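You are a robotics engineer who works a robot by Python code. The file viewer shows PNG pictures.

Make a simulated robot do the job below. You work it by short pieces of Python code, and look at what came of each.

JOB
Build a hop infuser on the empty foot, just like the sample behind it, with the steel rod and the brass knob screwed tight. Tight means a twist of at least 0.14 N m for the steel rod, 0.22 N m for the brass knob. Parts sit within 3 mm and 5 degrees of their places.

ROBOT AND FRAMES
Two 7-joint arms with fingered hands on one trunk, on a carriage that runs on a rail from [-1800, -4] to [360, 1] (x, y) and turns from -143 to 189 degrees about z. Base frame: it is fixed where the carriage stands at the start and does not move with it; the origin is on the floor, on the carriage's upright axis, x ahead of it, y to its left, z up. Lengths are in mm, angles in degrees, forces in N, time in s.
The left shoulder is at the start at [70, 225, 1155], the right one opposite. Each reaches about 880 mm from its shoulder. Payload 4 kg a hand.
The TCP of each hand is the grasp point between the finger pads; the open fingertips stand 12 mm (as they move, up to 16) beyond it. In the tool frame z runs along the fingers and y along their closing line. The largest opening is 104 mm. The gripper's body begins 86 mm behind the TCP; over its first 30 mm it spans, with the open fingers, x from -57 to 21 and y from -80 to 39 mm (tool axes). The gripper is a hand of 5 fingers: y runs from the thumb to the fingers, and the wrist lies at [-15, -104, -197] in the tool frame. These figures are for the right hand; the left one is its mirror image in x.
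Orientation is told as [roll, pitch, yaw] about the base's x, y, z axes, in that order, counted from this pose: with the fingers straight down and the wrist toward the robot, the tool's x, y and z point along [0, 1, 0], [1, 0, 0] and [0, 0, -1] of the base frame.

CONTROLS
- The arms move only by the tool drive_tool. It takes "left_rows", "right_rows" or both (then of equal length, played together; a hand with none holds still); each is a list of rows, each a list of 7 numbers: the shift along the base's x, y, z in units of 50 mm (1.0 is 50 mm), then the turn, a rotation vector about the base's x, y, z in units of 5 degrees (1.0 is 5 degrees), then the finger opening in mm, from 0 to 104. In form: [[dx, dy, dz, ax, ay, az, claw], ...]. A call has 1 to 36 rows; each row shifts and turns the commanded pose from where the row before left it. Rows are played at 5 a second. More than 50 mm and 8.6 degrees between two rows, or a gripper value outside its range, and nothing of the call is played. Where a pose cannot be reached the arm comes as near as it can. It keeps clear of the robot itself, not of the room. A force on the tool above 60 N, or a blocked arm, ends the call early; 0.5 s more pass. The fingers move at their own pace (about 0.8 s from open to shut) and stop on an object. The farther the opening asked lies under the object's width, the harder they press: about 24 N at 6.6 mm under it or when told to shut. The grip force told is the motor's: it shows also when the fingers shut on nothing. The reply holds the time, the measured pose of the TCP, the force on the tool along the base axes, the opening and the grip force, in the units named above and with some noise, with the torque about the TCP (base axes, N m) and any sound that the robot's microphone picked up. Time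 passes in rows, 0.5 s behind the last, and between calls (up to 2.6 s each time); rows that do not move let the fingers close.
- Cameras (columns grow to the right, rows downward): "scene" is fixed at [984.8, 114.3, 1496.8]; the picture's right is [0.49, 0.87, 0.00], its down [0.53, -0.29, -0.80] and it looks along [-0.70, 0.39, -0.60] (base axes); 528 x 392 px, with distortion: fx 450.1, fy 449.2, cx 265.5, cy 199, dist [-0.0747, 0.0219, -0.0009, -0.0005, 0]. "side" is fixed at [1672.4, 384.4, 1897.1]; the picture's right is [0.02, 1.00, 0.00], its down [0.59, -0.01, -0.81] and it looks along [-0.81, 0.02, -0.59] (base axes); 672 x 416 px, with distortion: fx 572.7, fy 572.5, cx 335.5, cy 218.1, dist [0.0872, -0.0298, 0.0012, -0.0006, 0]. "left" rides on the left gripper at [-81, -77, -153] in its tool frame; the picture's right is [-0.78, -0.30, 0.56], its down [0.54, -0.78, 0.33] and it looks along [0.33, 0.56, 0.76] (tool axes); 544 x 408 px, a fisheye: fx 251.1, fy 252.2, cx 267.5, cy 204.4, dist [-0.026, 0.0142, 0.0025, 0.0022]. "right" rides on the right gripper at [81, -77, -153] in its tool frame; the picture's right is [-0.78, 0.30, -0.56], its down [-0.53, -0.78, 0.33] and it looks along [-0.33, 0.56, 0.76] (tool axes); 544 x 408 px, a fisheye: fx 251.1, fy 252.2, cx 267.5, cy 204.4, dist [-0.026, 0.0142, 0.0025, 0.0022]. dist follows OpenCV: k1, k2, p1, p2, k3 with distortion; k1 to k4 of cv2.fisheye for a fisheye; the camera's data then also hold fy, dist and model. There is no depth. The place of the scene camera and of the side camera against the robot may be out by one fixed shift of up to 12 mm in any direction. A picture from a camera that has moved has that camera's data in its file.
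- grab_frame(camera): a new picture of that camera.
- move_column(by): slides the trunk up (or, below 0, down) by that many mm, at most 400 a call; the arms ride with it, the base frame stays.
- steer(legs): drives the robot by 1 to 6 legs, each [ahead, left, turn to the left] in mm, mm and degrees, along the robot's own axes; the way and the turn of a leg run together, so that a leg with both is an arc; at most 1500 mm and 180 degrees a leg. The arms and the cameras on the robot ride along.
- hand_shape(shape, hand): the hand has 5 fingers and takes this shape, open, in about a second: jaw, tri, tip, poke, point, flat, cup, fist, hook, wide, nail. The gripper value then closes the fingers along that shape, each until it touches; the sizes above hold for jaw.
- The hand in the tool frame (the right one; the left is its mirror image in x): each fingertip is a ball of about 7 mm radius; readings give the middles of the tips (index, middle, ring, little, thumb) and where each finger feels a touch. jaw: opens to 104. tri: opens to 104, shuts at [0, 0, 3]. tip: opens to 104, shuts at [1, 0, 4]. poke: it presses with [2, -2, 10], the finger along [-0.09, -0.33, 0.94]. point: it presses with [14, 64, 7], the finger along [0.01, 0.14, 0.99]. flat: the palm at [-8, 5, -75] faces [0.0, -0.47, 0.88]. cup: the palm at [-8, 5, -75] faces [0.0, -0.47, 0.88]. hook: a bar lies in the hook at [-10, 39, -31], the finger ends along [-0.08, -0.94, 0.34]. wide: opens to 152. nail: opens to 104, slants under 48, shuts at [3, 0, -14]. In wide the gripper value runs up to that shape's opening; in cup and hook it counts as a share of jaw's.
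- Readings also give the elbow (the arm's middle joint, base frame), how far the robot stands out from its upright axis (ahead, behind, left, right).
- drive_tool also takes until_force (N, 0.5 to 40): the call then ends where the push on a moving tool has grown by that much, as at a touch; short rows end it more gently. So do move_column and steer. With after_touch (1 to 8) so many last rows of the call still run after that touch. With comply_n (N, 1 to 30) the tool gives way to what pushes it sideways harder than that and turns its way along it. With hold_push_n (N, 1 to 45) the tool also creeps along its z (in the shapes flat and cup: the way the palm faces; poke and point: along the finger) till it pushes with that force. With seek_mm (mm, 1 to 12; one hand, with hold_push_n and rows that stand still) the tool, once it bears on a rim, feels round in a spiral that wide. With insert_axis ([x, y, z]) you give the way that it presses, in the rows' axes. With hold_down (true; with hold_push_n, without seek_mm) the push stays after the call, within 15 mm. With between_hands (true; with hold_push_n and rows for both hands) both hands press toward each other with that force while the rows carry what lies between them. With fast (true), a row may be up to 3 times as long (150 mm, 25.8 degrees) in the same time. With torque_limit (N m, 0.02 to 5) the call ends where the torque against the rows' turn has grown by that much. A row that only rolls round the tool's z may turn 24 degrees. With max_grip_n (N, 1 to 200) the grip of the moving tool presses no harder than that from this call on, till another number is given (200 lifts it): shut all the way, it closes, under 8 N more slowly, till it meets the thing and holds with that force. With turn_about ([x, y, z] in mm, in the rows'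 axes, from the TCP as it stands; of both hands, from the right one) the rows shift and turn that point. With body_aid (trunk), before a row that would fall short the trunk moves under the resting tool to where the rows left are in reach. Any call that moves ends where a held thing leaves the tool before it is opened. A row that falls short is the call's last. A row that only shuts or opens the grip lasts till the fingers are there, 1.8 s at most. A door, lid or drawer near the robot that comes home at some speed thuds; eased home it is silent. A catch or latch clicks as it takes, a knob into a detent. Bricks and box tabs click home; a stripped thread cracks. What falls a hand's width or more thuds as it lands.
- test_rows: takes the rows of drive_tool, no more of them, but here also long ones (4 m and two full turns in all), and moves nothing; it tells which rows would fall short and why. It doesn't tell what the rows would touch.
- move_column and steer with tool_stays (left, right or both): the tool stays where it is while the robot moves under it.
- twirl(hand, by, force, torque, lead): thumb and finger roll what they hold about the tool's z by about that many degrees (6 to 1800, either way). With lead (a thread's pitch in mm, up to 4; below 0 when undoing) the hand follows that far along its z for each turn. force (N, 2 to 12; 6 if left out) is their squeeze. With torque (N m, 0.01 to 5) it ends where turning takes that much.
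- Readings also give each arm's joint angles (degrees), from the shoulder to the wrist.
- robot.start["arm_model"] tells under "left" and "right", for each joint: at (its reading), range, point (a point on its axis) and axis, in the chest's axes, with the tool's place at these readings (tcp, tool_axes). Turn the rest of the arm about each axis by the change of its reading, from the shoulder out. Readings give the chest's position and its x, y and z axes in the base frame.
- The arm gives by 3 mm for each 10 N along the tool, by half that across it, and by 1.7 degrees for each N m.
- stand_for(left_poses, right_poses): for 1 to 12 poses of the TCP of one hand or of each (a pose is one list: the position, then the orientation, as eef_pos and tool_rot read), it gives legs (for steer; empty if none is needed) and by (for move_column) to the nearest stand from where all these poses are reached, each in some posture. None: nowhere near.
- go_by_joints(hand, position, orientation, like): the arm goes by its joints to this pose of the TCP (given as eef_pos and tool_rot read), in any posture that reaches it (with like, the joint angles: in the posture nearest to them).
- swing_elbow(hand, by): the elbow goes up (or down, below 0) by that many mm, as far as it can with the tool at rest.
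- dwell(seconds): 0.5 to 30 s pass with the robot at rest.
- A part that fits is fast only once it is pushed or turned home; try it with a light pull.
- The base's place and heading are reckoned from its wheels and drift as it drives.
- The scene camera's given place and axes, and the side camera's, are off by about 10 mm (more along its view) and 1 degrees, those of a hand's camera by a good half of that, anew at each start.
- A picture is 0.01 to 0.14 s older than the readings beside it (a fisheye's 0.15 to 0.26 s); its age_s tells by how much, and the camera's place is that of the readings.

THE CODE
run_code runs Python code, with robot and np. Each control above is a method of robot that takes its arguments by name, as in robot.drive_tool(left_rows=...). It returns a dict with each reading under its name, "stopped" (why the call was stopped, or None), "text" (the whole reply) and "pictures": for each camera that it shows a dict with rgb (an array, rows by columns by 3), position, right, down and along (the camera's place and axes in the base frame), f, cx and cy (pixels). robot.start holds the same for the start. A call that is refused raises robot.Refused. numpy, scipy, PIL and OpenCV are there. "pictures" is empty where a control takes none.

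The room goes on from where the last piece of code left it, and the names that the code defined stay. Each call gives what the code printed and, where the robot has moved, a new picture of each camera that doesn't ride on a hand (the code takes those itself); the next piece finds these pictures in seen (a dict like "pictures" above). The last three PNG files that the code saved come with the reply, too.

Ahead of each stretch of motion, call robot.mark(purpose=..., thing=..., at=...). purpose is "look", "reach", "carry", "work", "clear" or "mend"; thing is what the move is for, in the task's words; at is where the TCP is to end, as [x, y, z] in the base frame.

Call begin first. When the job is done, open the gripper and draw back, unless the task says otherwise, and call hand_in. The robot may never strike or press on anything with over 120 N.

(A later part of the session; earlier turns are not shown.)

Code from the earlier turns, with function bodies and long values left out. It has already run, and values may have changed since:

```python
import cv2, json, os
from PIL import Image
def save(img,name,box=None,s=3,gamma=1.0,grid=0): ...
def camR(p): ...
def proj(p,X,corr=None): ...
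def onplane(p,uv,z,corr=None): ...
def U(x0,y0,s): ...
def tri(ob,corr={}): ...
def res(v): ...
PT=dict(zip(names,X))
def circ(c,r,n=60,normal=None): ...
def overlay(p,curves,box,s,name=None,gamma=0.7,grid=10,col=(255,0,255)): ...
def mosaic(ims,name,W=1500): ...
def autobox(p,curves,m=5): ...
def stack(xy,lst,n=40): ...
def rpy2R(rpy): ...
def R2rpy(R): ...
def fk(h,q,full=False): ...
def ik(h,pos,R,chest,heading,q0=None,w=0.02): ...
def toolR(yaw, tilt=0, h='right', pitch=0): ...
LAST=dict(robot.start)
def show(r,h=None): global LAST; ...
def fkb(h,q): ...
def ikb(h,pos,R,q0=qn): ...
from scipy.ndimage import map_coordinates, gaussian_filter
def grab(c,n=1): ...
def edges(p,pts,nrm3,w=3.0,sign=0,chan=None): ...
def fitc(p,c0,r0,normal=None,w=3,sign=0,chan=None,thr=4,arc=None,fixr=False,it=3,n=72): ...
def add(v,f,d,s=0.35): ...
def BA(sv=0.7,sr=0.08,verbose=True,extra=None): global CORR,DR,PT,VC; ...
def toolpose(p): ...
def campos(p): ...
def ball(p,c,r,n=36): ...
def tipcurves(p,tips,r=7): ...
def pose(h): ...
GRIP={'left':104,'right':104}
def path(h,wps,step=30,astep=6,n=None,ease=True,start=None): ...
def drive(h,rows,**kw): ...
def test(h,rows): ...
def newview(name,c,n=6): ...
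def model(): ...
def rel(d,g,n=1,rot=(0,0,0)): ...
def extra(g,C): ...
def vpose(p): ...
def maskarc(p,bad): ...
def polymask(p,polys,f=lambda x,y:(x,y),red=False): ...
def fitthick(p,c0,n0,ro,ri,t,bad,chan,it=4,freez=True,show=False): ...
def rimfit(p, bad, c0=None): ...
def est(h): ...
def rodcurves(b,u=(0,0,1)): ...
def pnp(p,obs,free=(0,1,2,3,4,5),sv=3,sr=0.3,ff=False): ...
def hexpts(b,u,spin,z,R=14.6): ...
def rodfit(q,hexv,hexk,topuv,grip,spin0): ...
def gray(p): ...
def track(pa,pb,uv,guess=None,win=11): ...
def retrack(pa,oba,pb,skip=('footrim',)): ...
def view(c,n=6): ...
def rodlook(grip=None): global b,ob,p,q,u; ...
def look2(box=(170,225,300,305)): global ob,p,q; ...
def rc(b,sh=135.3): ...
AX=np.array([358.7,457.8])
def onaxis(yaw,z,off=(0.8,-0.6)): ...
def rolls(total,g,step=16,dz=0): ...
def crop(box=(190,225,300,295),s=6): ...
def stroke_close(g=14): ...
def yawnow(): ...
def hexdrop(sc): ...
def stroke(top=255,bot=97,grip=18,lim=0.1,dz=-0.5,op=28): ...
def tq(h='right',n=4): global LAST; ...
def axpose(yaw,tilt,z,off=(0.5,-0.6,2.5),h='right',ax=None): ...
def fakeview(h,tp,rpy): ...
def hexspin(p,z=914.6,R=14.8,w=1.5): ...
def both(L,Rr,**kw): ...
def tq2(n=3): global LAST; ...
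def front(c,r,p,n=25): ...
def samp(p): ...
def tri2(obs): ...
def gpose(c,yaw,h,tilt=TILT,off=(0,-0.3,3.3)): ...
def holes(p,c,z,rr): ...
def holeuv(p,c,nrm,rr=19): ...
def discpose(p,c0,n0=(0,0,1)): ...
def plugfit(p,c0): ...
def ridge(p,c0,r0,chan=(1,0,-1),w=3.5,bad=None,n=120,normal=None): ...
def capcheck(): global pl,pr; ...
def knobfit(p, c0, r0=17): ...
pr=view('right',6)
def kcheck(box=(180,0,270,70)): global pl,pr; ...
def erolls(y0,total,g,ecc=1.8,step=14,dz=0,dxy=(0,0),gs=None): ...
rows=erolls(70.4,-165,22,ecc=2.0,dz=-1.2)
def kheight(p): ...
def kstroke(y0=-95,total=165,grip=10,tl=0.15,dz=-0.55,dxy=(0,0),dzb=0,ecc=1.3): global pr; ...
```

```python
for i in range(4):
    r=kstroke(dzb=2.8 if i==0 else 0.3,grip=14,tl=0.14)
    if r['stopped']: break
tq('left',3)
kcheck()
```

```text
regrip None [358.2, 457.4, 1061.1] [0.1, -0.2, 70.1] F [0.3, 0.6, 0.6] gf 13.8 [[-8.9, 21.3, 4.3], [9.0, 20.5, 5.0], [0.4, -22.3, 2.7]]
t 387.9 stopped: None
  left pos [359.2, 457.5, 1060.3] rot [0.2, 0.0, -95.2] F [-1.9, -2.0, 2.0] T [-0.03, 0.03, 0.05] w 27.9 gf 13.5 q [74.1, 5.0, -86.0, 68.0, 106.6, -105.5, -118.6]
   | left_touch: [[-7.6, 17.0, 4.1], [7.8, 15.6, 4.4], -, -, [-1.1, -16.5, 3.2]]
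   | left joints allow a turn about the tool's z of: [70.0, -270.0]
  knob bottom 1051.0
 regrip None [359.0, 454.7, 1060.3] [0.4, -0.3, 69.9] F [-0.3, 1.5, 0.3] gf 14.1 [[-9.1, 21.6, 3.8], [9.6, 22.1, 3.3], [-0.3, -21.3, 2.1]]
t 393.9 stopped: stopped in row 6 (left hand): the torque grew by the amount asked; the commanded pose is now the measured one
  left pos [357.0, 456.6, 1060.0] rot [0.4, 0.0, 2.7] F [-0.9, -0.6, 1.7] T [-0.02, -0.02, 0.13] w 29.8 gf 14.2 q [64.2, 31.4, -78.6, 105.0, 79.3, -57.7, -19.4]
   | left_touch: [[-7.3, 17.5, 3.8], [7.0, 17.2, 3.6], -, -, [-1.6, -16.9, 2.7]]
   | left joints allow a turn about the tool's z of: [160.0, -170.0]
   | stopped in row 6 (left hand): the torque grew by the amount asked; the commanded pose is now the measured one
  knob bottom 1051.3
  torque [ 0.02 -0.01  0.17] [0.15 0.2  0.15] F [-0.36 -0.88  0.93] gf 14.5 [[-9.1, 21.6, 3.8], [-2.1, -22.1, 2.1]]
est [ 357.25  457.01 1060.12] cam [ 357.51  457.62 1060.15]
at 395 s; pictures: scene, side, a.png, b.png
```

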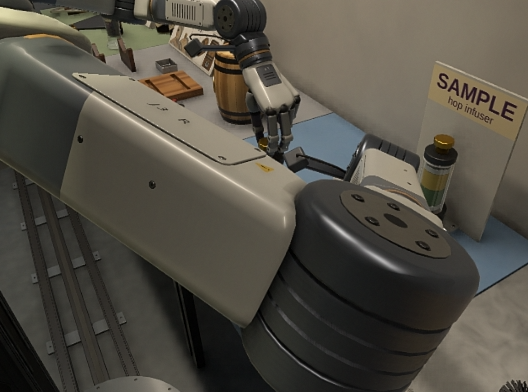

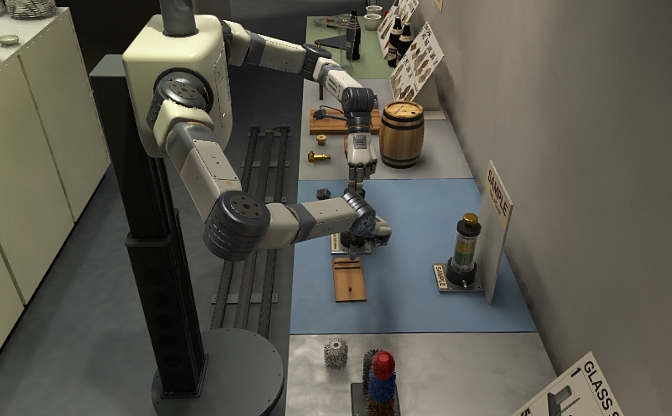

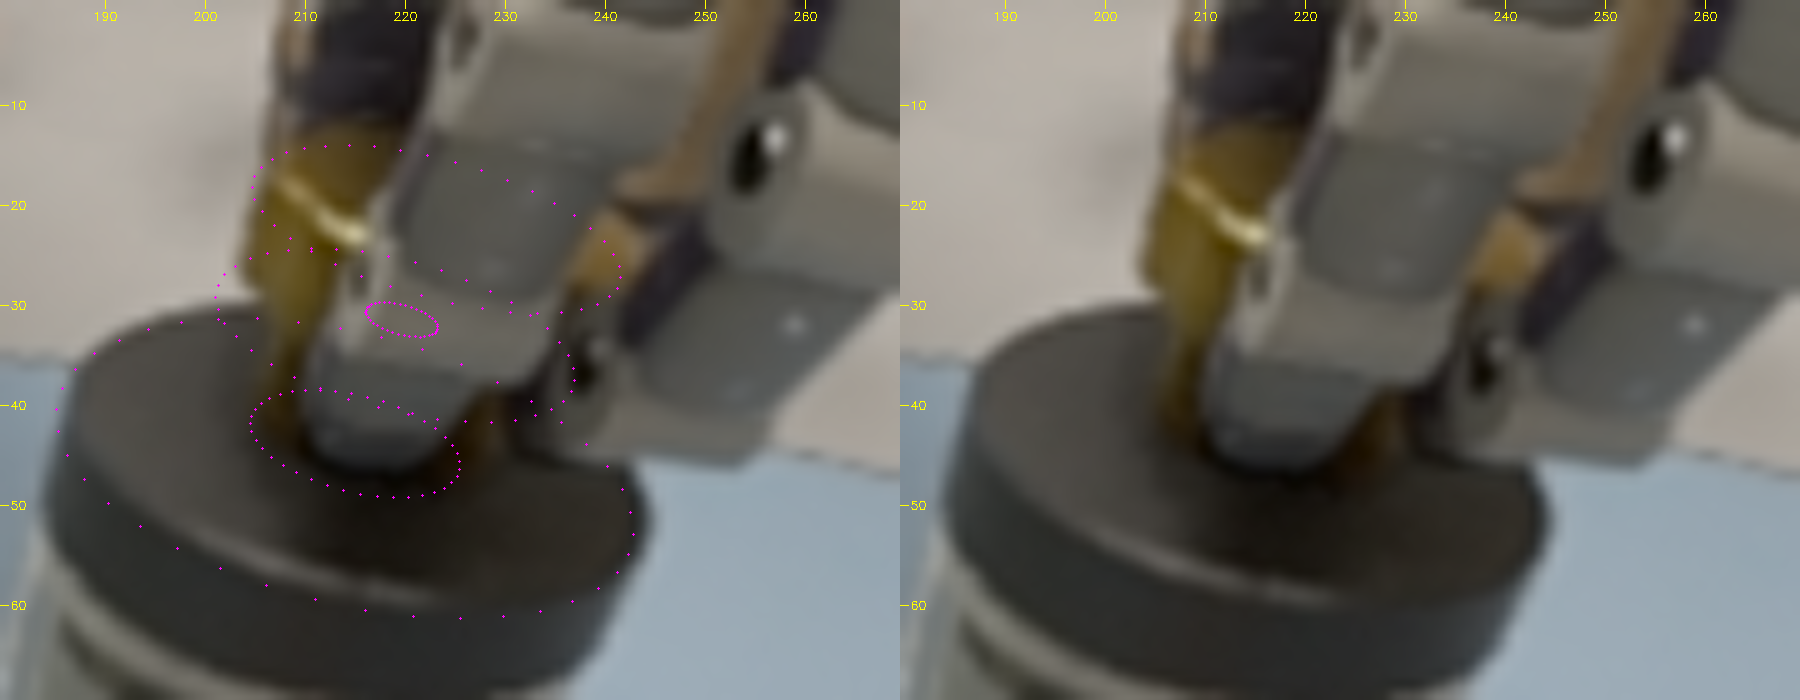

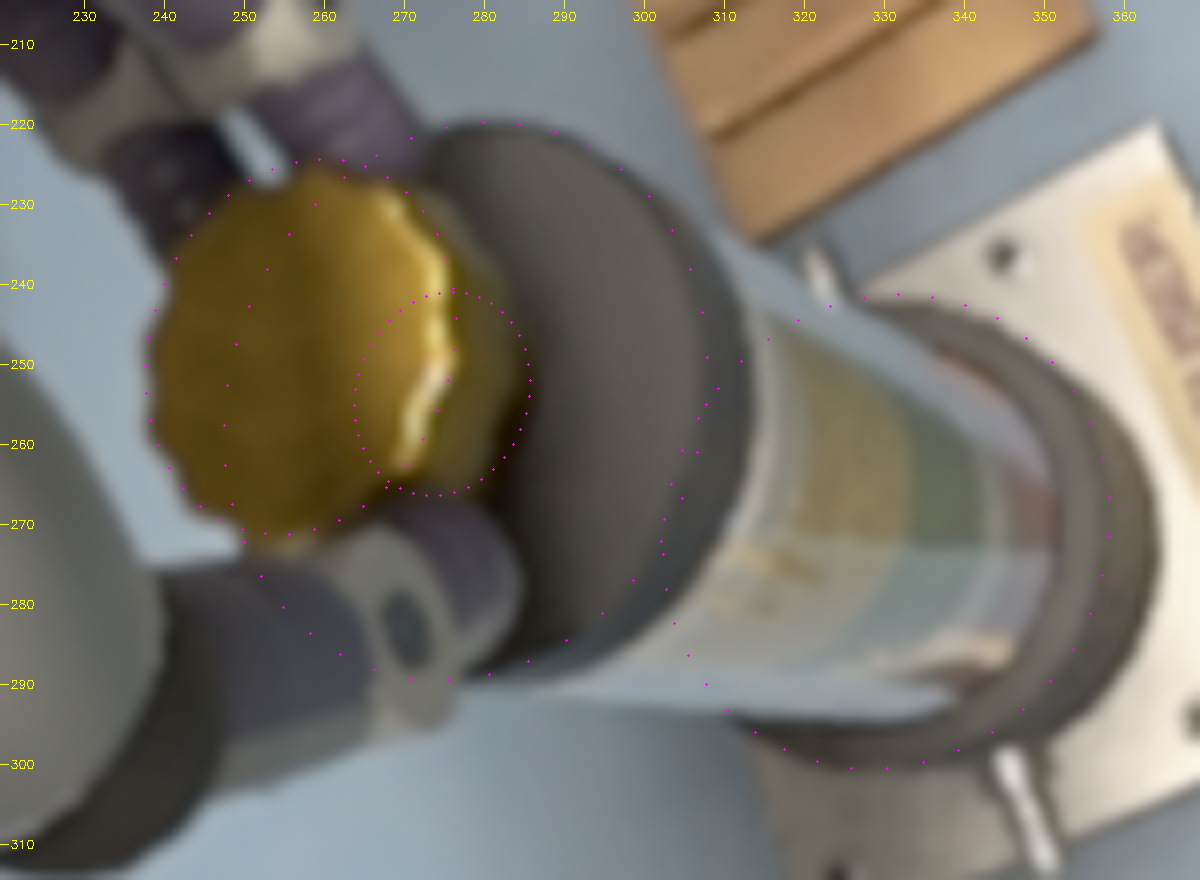

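```python
pl0=view('left',4)
r=robot.drive_tool(left_rows=rel((0,0,0),18,2)+[[0,0,0,0,0,-2/5,18]]*10,max_grip_n=22,torque_limit=0.12); GRIP['left']=18
show(r,'left'); tq('left',4)
pl1=view('left',4)
Image.fromarray(np.hstack([save(p['f32'],None,(225,205,305,305),9,0.7,10) for p in (pl0,pl1)])).save('a.png')
```

```text
t 400.4 stopped: stopped in row 12 (left hand): the torque grew by the amount asked; the commanded pose is now the measured one
  left pos [357.0, 456.6, 1060.3] rot [0.7, 0.0, -14.5] F [-2.6, -2.9, 0.9] T [-0.02, 0.01, 0.2] w 28.4 gf 22.0 q [64.8, 28.3, -77.3, 98.2, 91.6, -64.0, -42.5]
   | left_touch: [[-7.0, 17.3, 4.3], [7.4, 18.7, 3.8], -, -, [1.8, -17.6, 2.9]]
   | left joints allow a turn about the tool's z of: [150.0, -180.0]
   | stopped in row 12 (left hand): the torque grew by the amount asked; the commanded pose is now the measured one
  torque [ 0.   -0.01  0.24] [0.25 0.25 0.26 0.22] F [-2.12 -2.5   0.17] gf 21.6 [[-8.9, 20.8, 2.9], [-0.2, -21.4, 2.2]]
at 402 s; pictures: scene, side, a.png
```

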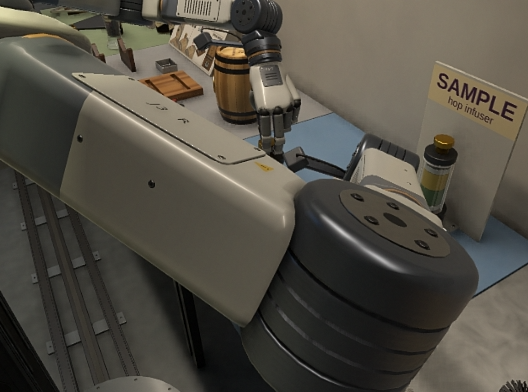

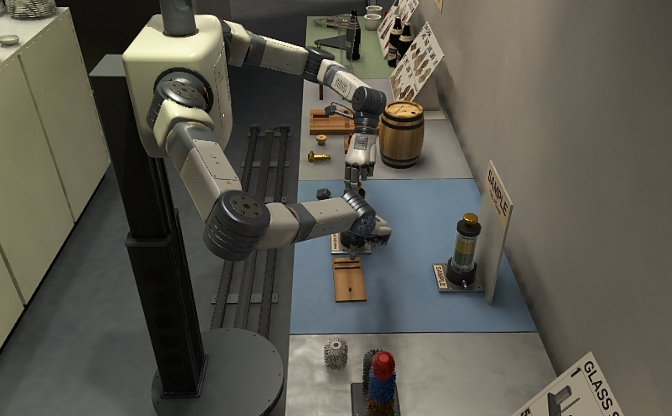

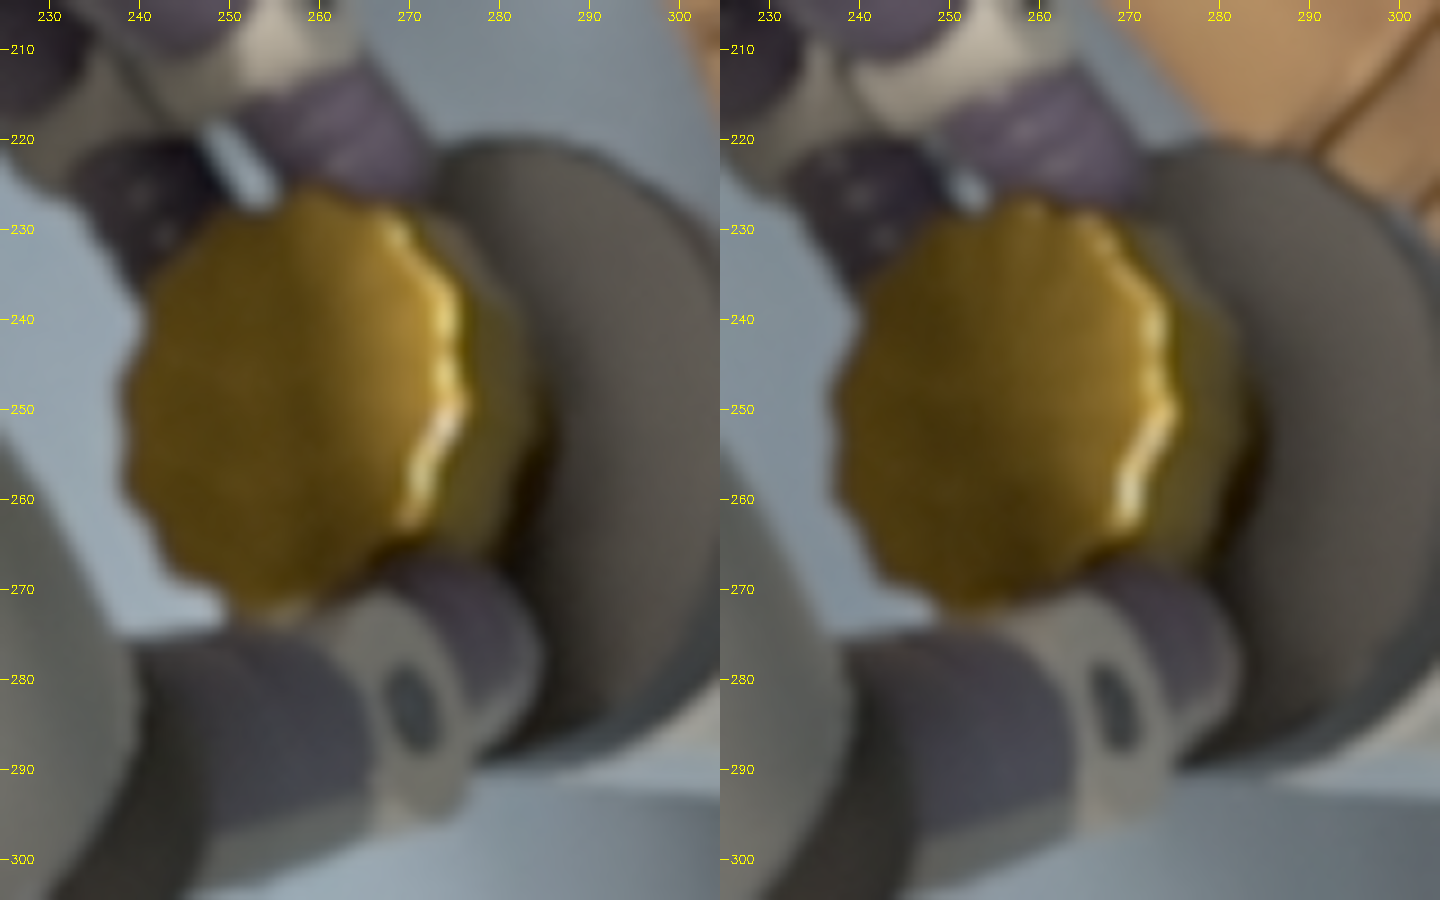

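```python
r=robot.drive_tool(left_rows=[[0,0,0,0,0,-2/5,18]]*8+rel((0,0,0),18,1),torque_limit=0.13)
show(r,'left'); tq('left',4)
pl2=view('left',4)
Image.fromarray(np.hstack([save(p['f32'],None,(225,205,305,305),9,0.7,10) for p in (pl1,pl2)])).save('a.png')
```

```text
t 405.5 stopped: None
  left pos [357.4, 456.8, 1060.0] rot [0.7, 0.0, -30.3] F [-0.5, -2.2, -0.2] T [0.0, 0.0, 0.33] w 27.6 gf 22.3 q [65.5, 24.3, -76.4, 91.2, 99.2, -72.9, -60.7]
   | left_touch: [[-7.2, 18.4, 4.2], [7.3, 17.3, 4.9], -, -, [-0.3, -15.7, 2.5]]
   | left joints allow a turn about the tool's z of: [130.0, -140.0]
  torque [-0.   -0.02  0.33] [0.31 0.33 0.32 0.36] F [-0.73 -2.79  0.19] gf 21.7 [[-7.1, 20.7, 4.6], [0.6, -19.9, 3.2]]
at 408 s; pictures: scene, side, a.png
```

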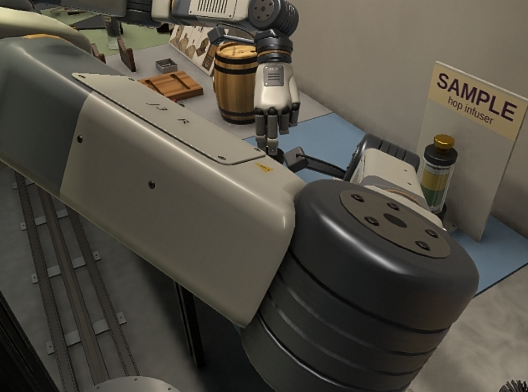

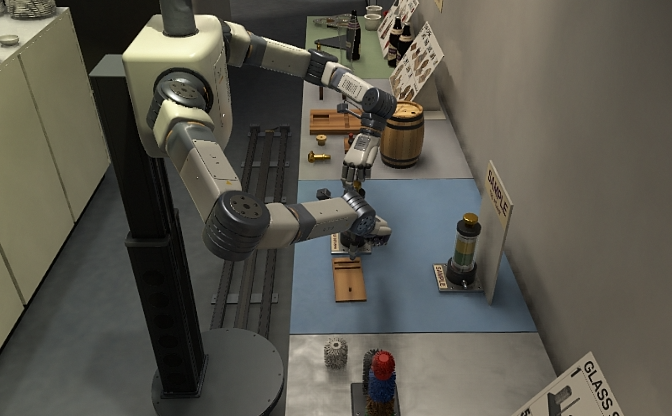

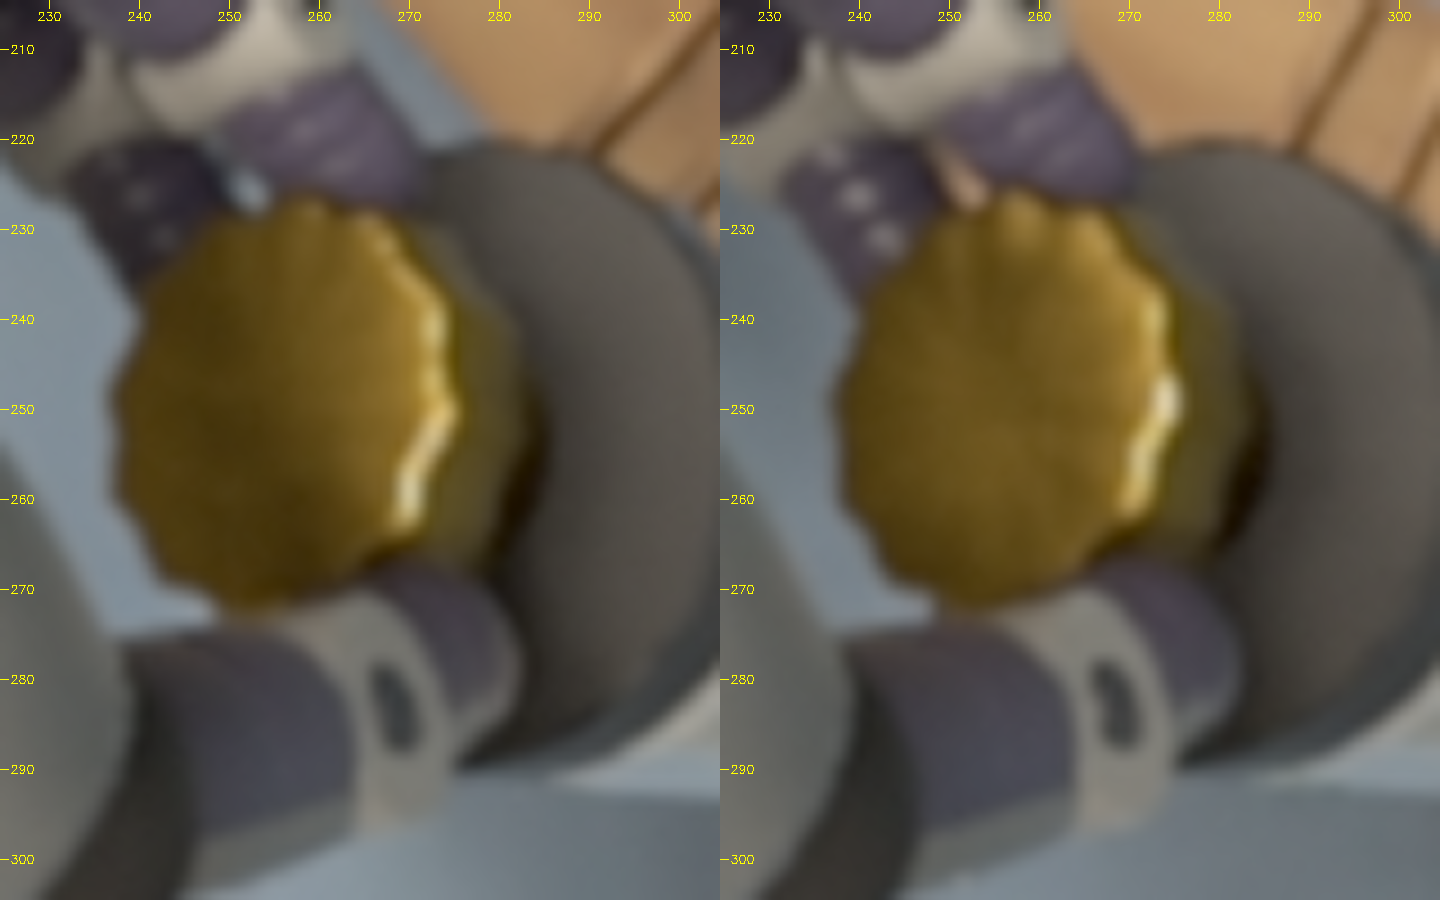

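```python
robot.mark(purpose='clear',thing='brass knob',at=[230,380,1130])
e,R=est('left'); GRIP['left']=58
rows=rel((0,0,0),58,2)+path('left',[((e[0],e[1],1105),None,62),((310,430,1135),toolR(0,0,'left'),66),((230,380,1130),toolR(40,0,'left'),70)],step=30,astep=7,start=(e,R))+rel((0,0,0),70,1)
test('left',rows)
drive('left',rows)
pr=view('right',8); pl=view('left',8)
SA=np.array(PT['sknob'])[:2]
lst=[(910,75),(1036.5,58),(1022,58),(1063.8,35),(1000.6,48),(962.6,48)]
a=overlay(pr,stack(AX,lst),(130,0,290,185),5,None); b=save(pr['f32'],None,(130,0,290,185),5,0.7,10)
Image.fromarray(np.hstack([a,b])).save('a.png')
save(pl['f32'],'b.png',(0,0,544,408),3,0.7)
```

```text
18 rows: every row is in reach
left fingertips at the last pose, as now bent (base frame): [[252.0, 387.0, 1126.0], [242.0, 401.0, 1126.0], [212.0, 397.0, 1195.0], [203.0, 405.0, 1200.0], [215.0, 367.0, 1127.0]]
t 412.1 stopped: None
  left pos [230.8, 379.5, 1129.4] rot [0.3, 0.0, 39.2] F [0.3, 0.1, 0.2] T [-0.01, 0.04, 0.03] w 68.5 gf 0.1 q [63.2, 59.7, -72.5, 141.0, 58.5, -64.1, 31.2]
   | left joints allow a turn about the tool's z of: [220.0, -10.0]
  cam-pose [ 230.92  379.82 1129.27] [ 0.29 -0.04 39.34] tips [[-7.8, 42.2, 4.1], [0.8, -41.8, 2.5]]
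at 412 s; pictures: scene, side, a.png, b.png
```

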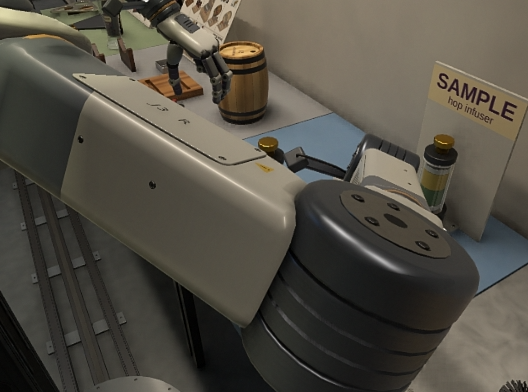

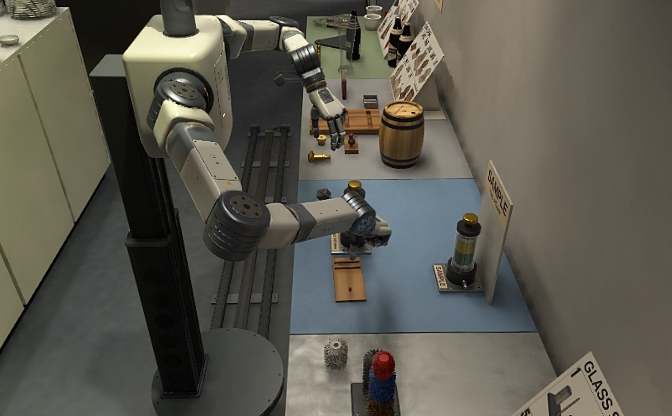

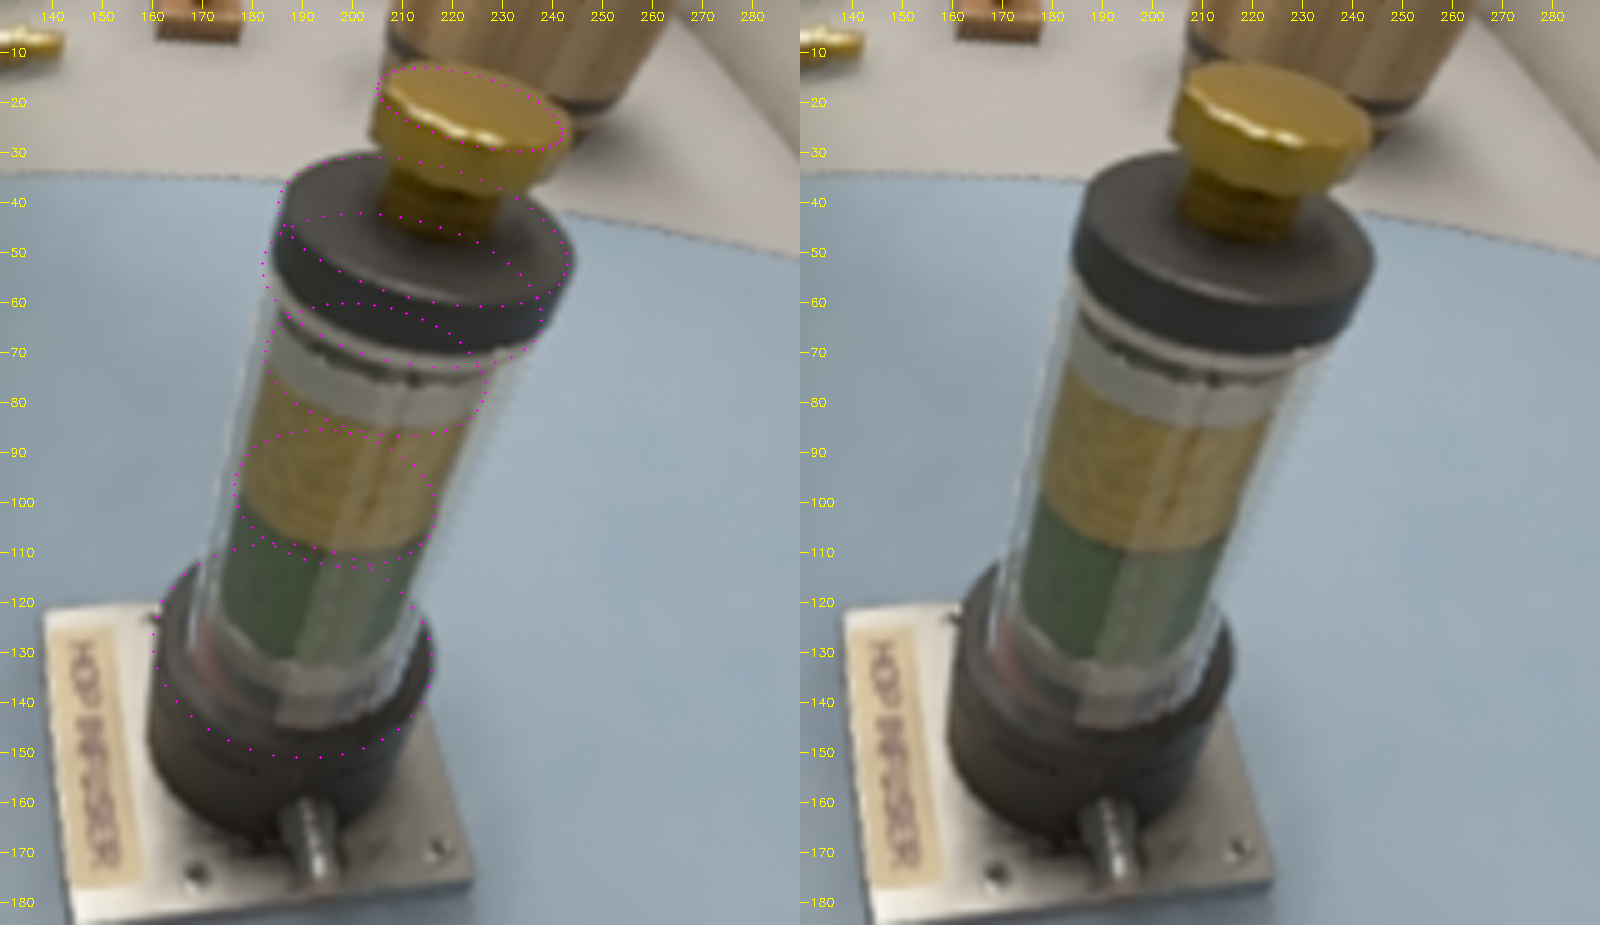

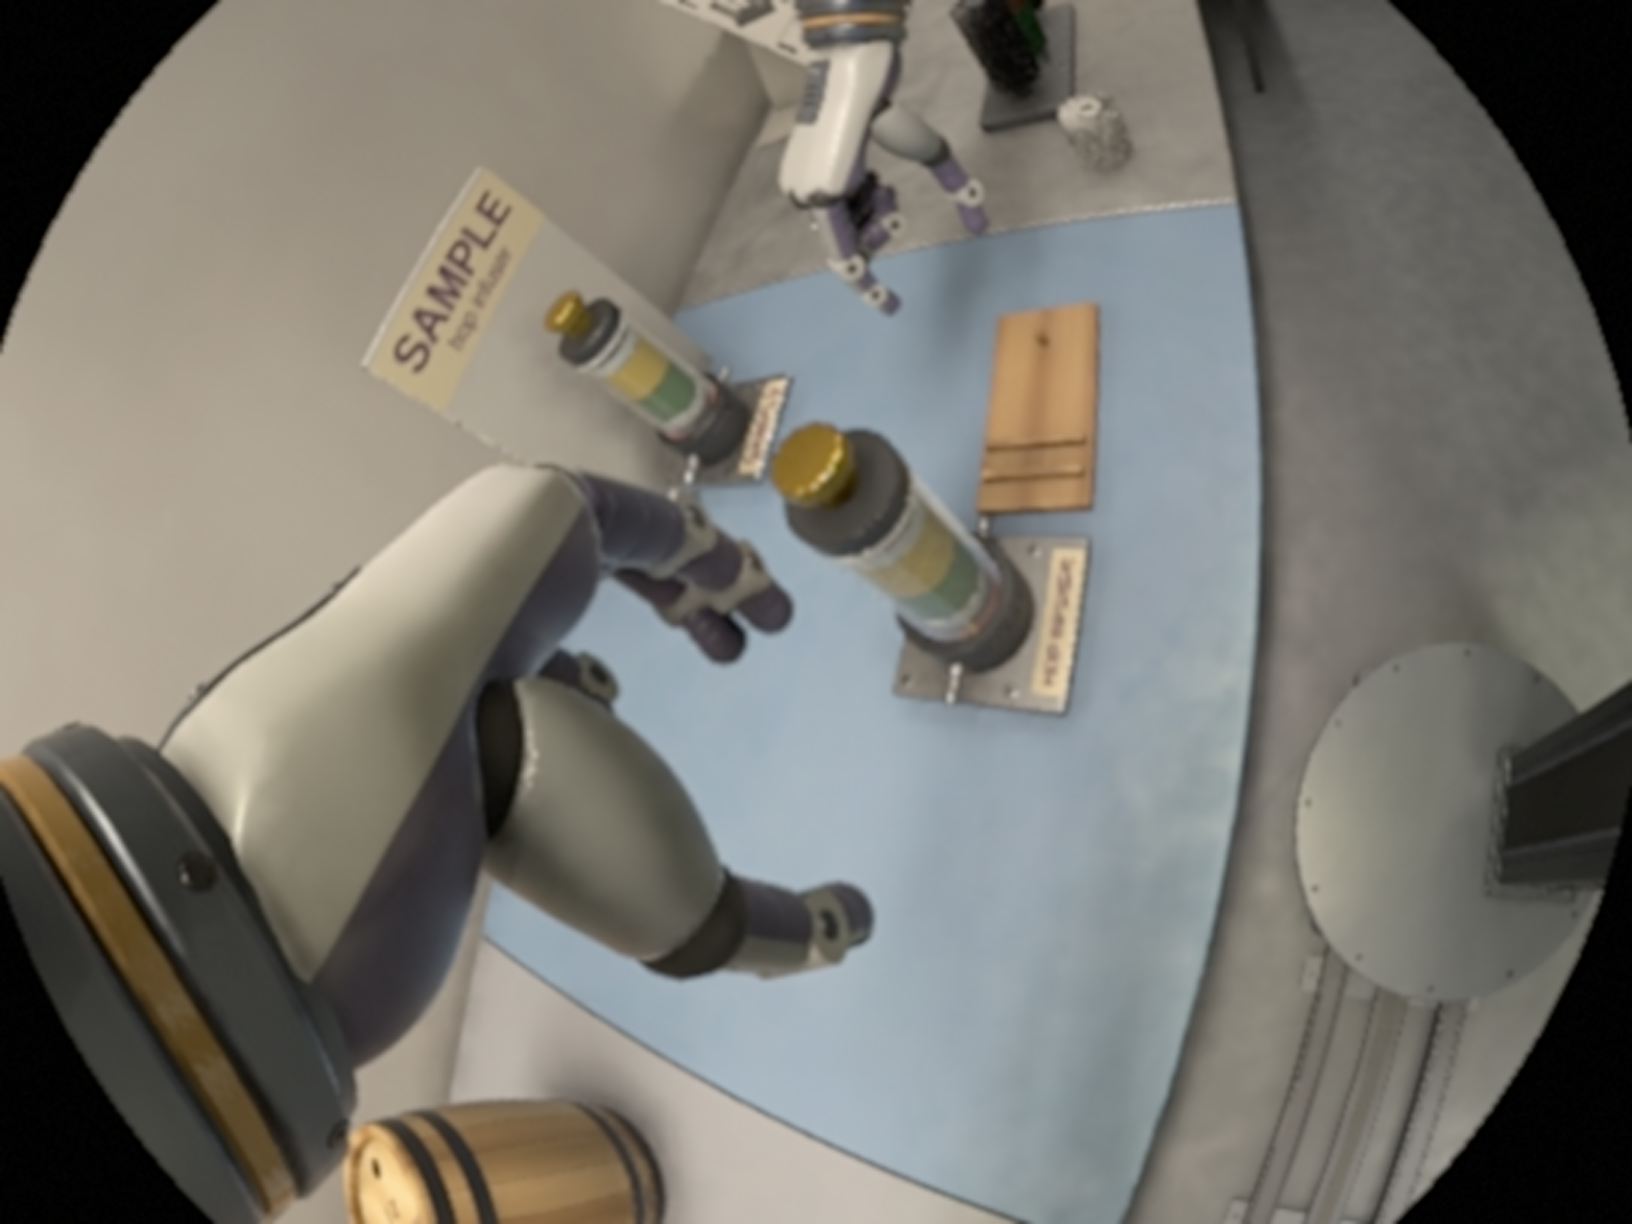

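```python
robot.mark(purpose='clear',thing='hop infuser',at=[560,340,1110])
e,R=est('right')
rows=path('right',[((552,440,1050),None,62),((560,340,1110),toolR(110,0,'right'),70)],step=30,astep=6,start=(e,R))+rel((0,0,0),70,1)
t=robot.test_rows(right_rows=rows); print(t['text'])
if 'every row is in reach' in t['text']:
    drive('right',rows)
pl=view('left',8); pr=view('right',8); pd=view('side',8)
def marks(p,c):
    return [front([c[0],c[1],z],d/2,p) for z,d in [(910,75),(924.6,48),(962.6,48),(1000.6,48),(1022,58)]]+stack(c,[(1036.5,58),(1063.5,35)])
def cropat(p,c,s):
    uv=proj(p,np.array([[c[0],c[1],1075],[c[0],c[1],865]])); m=uv.mean(0); h=int(max(np.abs(uv[0]-uv[1]))/2+22)
    H,W=p['rgb'].shape[:2]
    box=(max(0,int(m[0]-h)),max(0,int(m[1]-h)),min(W,int(m[0]+h)),min(H,int(m[1]+h)))
    im=overlay(p,marks(p,c),box,max(1,int(round(800/(2*h)))),None)
    return cv2.resize(im,(800,800))
Image.fromarray(np.hstack([cropat(pl,AX,0),cropat(pl,SA,0)])).save('a.png')
Image.fromarray(np.hstack([cropat(pr,AX,0),cropat(pr,SA,0)])).save('b.png')
Image.fromarray(np.hstack([cropat(pd,AX,0),cropat(pd,SA,0)])).save('c.png')
```

```text
right hand would fall short: row 8, 9, 10 (row 8: joint 4 at its end (1 is at the shoulder); short by 8.0 mm and 2.0 degrees; the last pose is in reach with the trunk moved by -250.0 mm; with body_aid the robot looks for a place from which the rows are in reach)
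right fingertips at the last pose, as now bent (base frame): [[549.0, 375.0, 1106.0], [571.0, 339.0, 1157.0], [587.0, 341.0, 1166.0], [598.0, 344.0, 1172.0], [575.0, 303.0, 1107.0]]
at 412 s; pictures: scene, side, a.png, b.png, c.png
```

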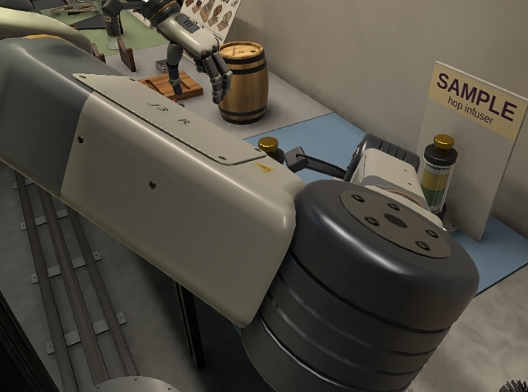

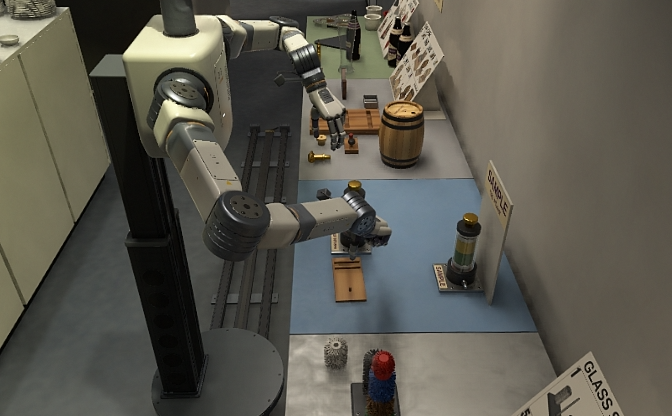

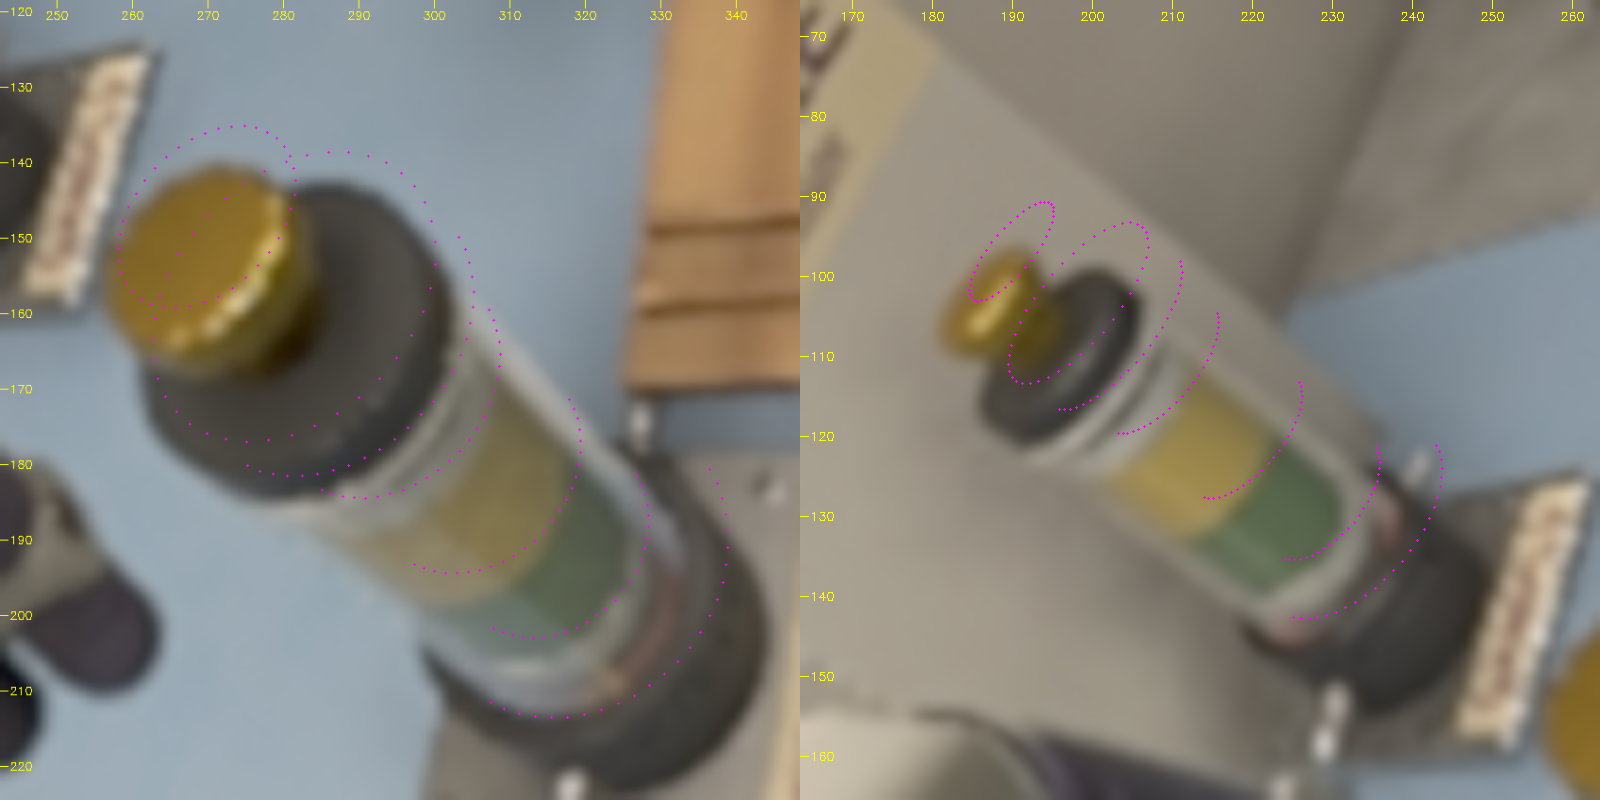

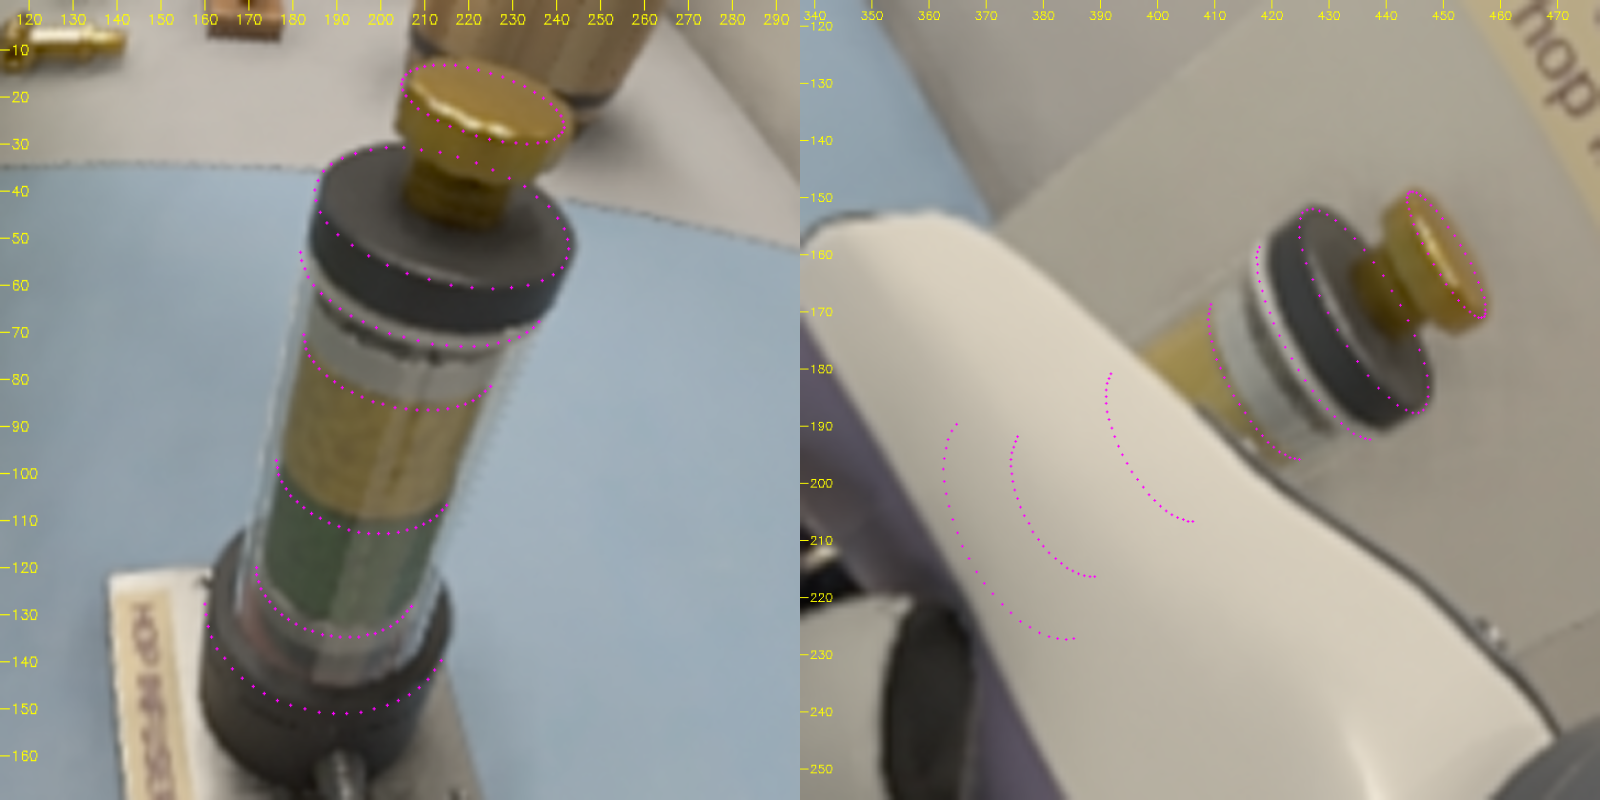

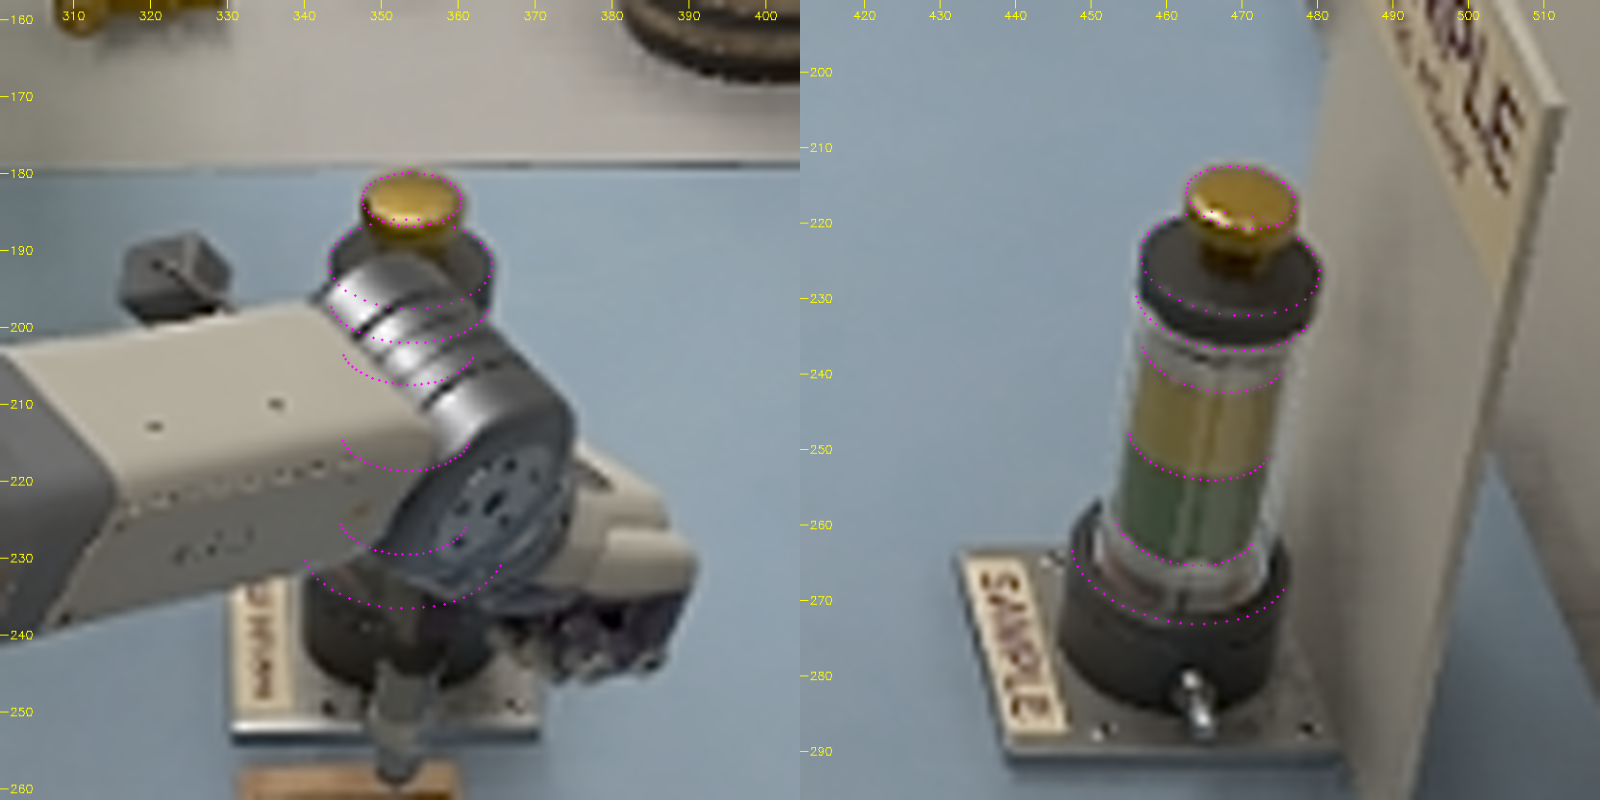

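```python
robot.mark(purpose='clear',thing='hop infuser',at=[610,370,1060])
e,R=est('right')
rows=path('right',[((570,430,1030),None,66),((610,370,1060),toolR(115,0,'right'),70)],step=30,astep=6,start=(e,R))+rel((0,0,0),70,1)
t=robot.test_rows(right_rows=rows); print(t['text'])
if 'every row is in reach' in t['text']:
    drive('right',rows)
pl=view('left',8); pr=view('right',8); pd=view('side',8)
Image.fromarray(np.hstack([cropat(pl,AX,0),cropat(pl,SA,0)])).save('a.png')
Image.fromarray(np.hstack([cropat(pr,AX,0),cropat(pr,SA,0)])).save('b.png')
Image.fromarray(np.hstack([cropat(pd,AX,0),cropat(pd,SA,0)])).save('c.png')
```

```text
every row is in reach
right fingertips at the last pose, as now bent (base frame): [[596.0, 404.0, 1056.0], [621.0, 370.0, 1107.0], [637.0, 374.0, 1116.0], [648.0, 377.0, 1122.0], [628.0, 334.0, 1057.0]]
t 414.3 stopped: None
  right pos [612.9, 369.1, 1059.8] rot [-0.2, 0.2, 115.1] F [-0.1, 0.5, 1.3] T [0.04, 0.01, -0.03] w 71.7 gf 0.0 q [60.2, 89.1, -89.1, 140.1, 40.8, -42.2, 44.0]
   | right joints allow a turn about the tool's z of: [10.0, -220.0]
  cam-pose [ 611.18  370.82 1059.53] [ -0.05   0.03 115.03] tips [[0.0, 42.3, 4.1], [-0.2, -42.3, 3.4]]
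at 414 s; pictures: scene, side, a.png, b.png, c.png
```

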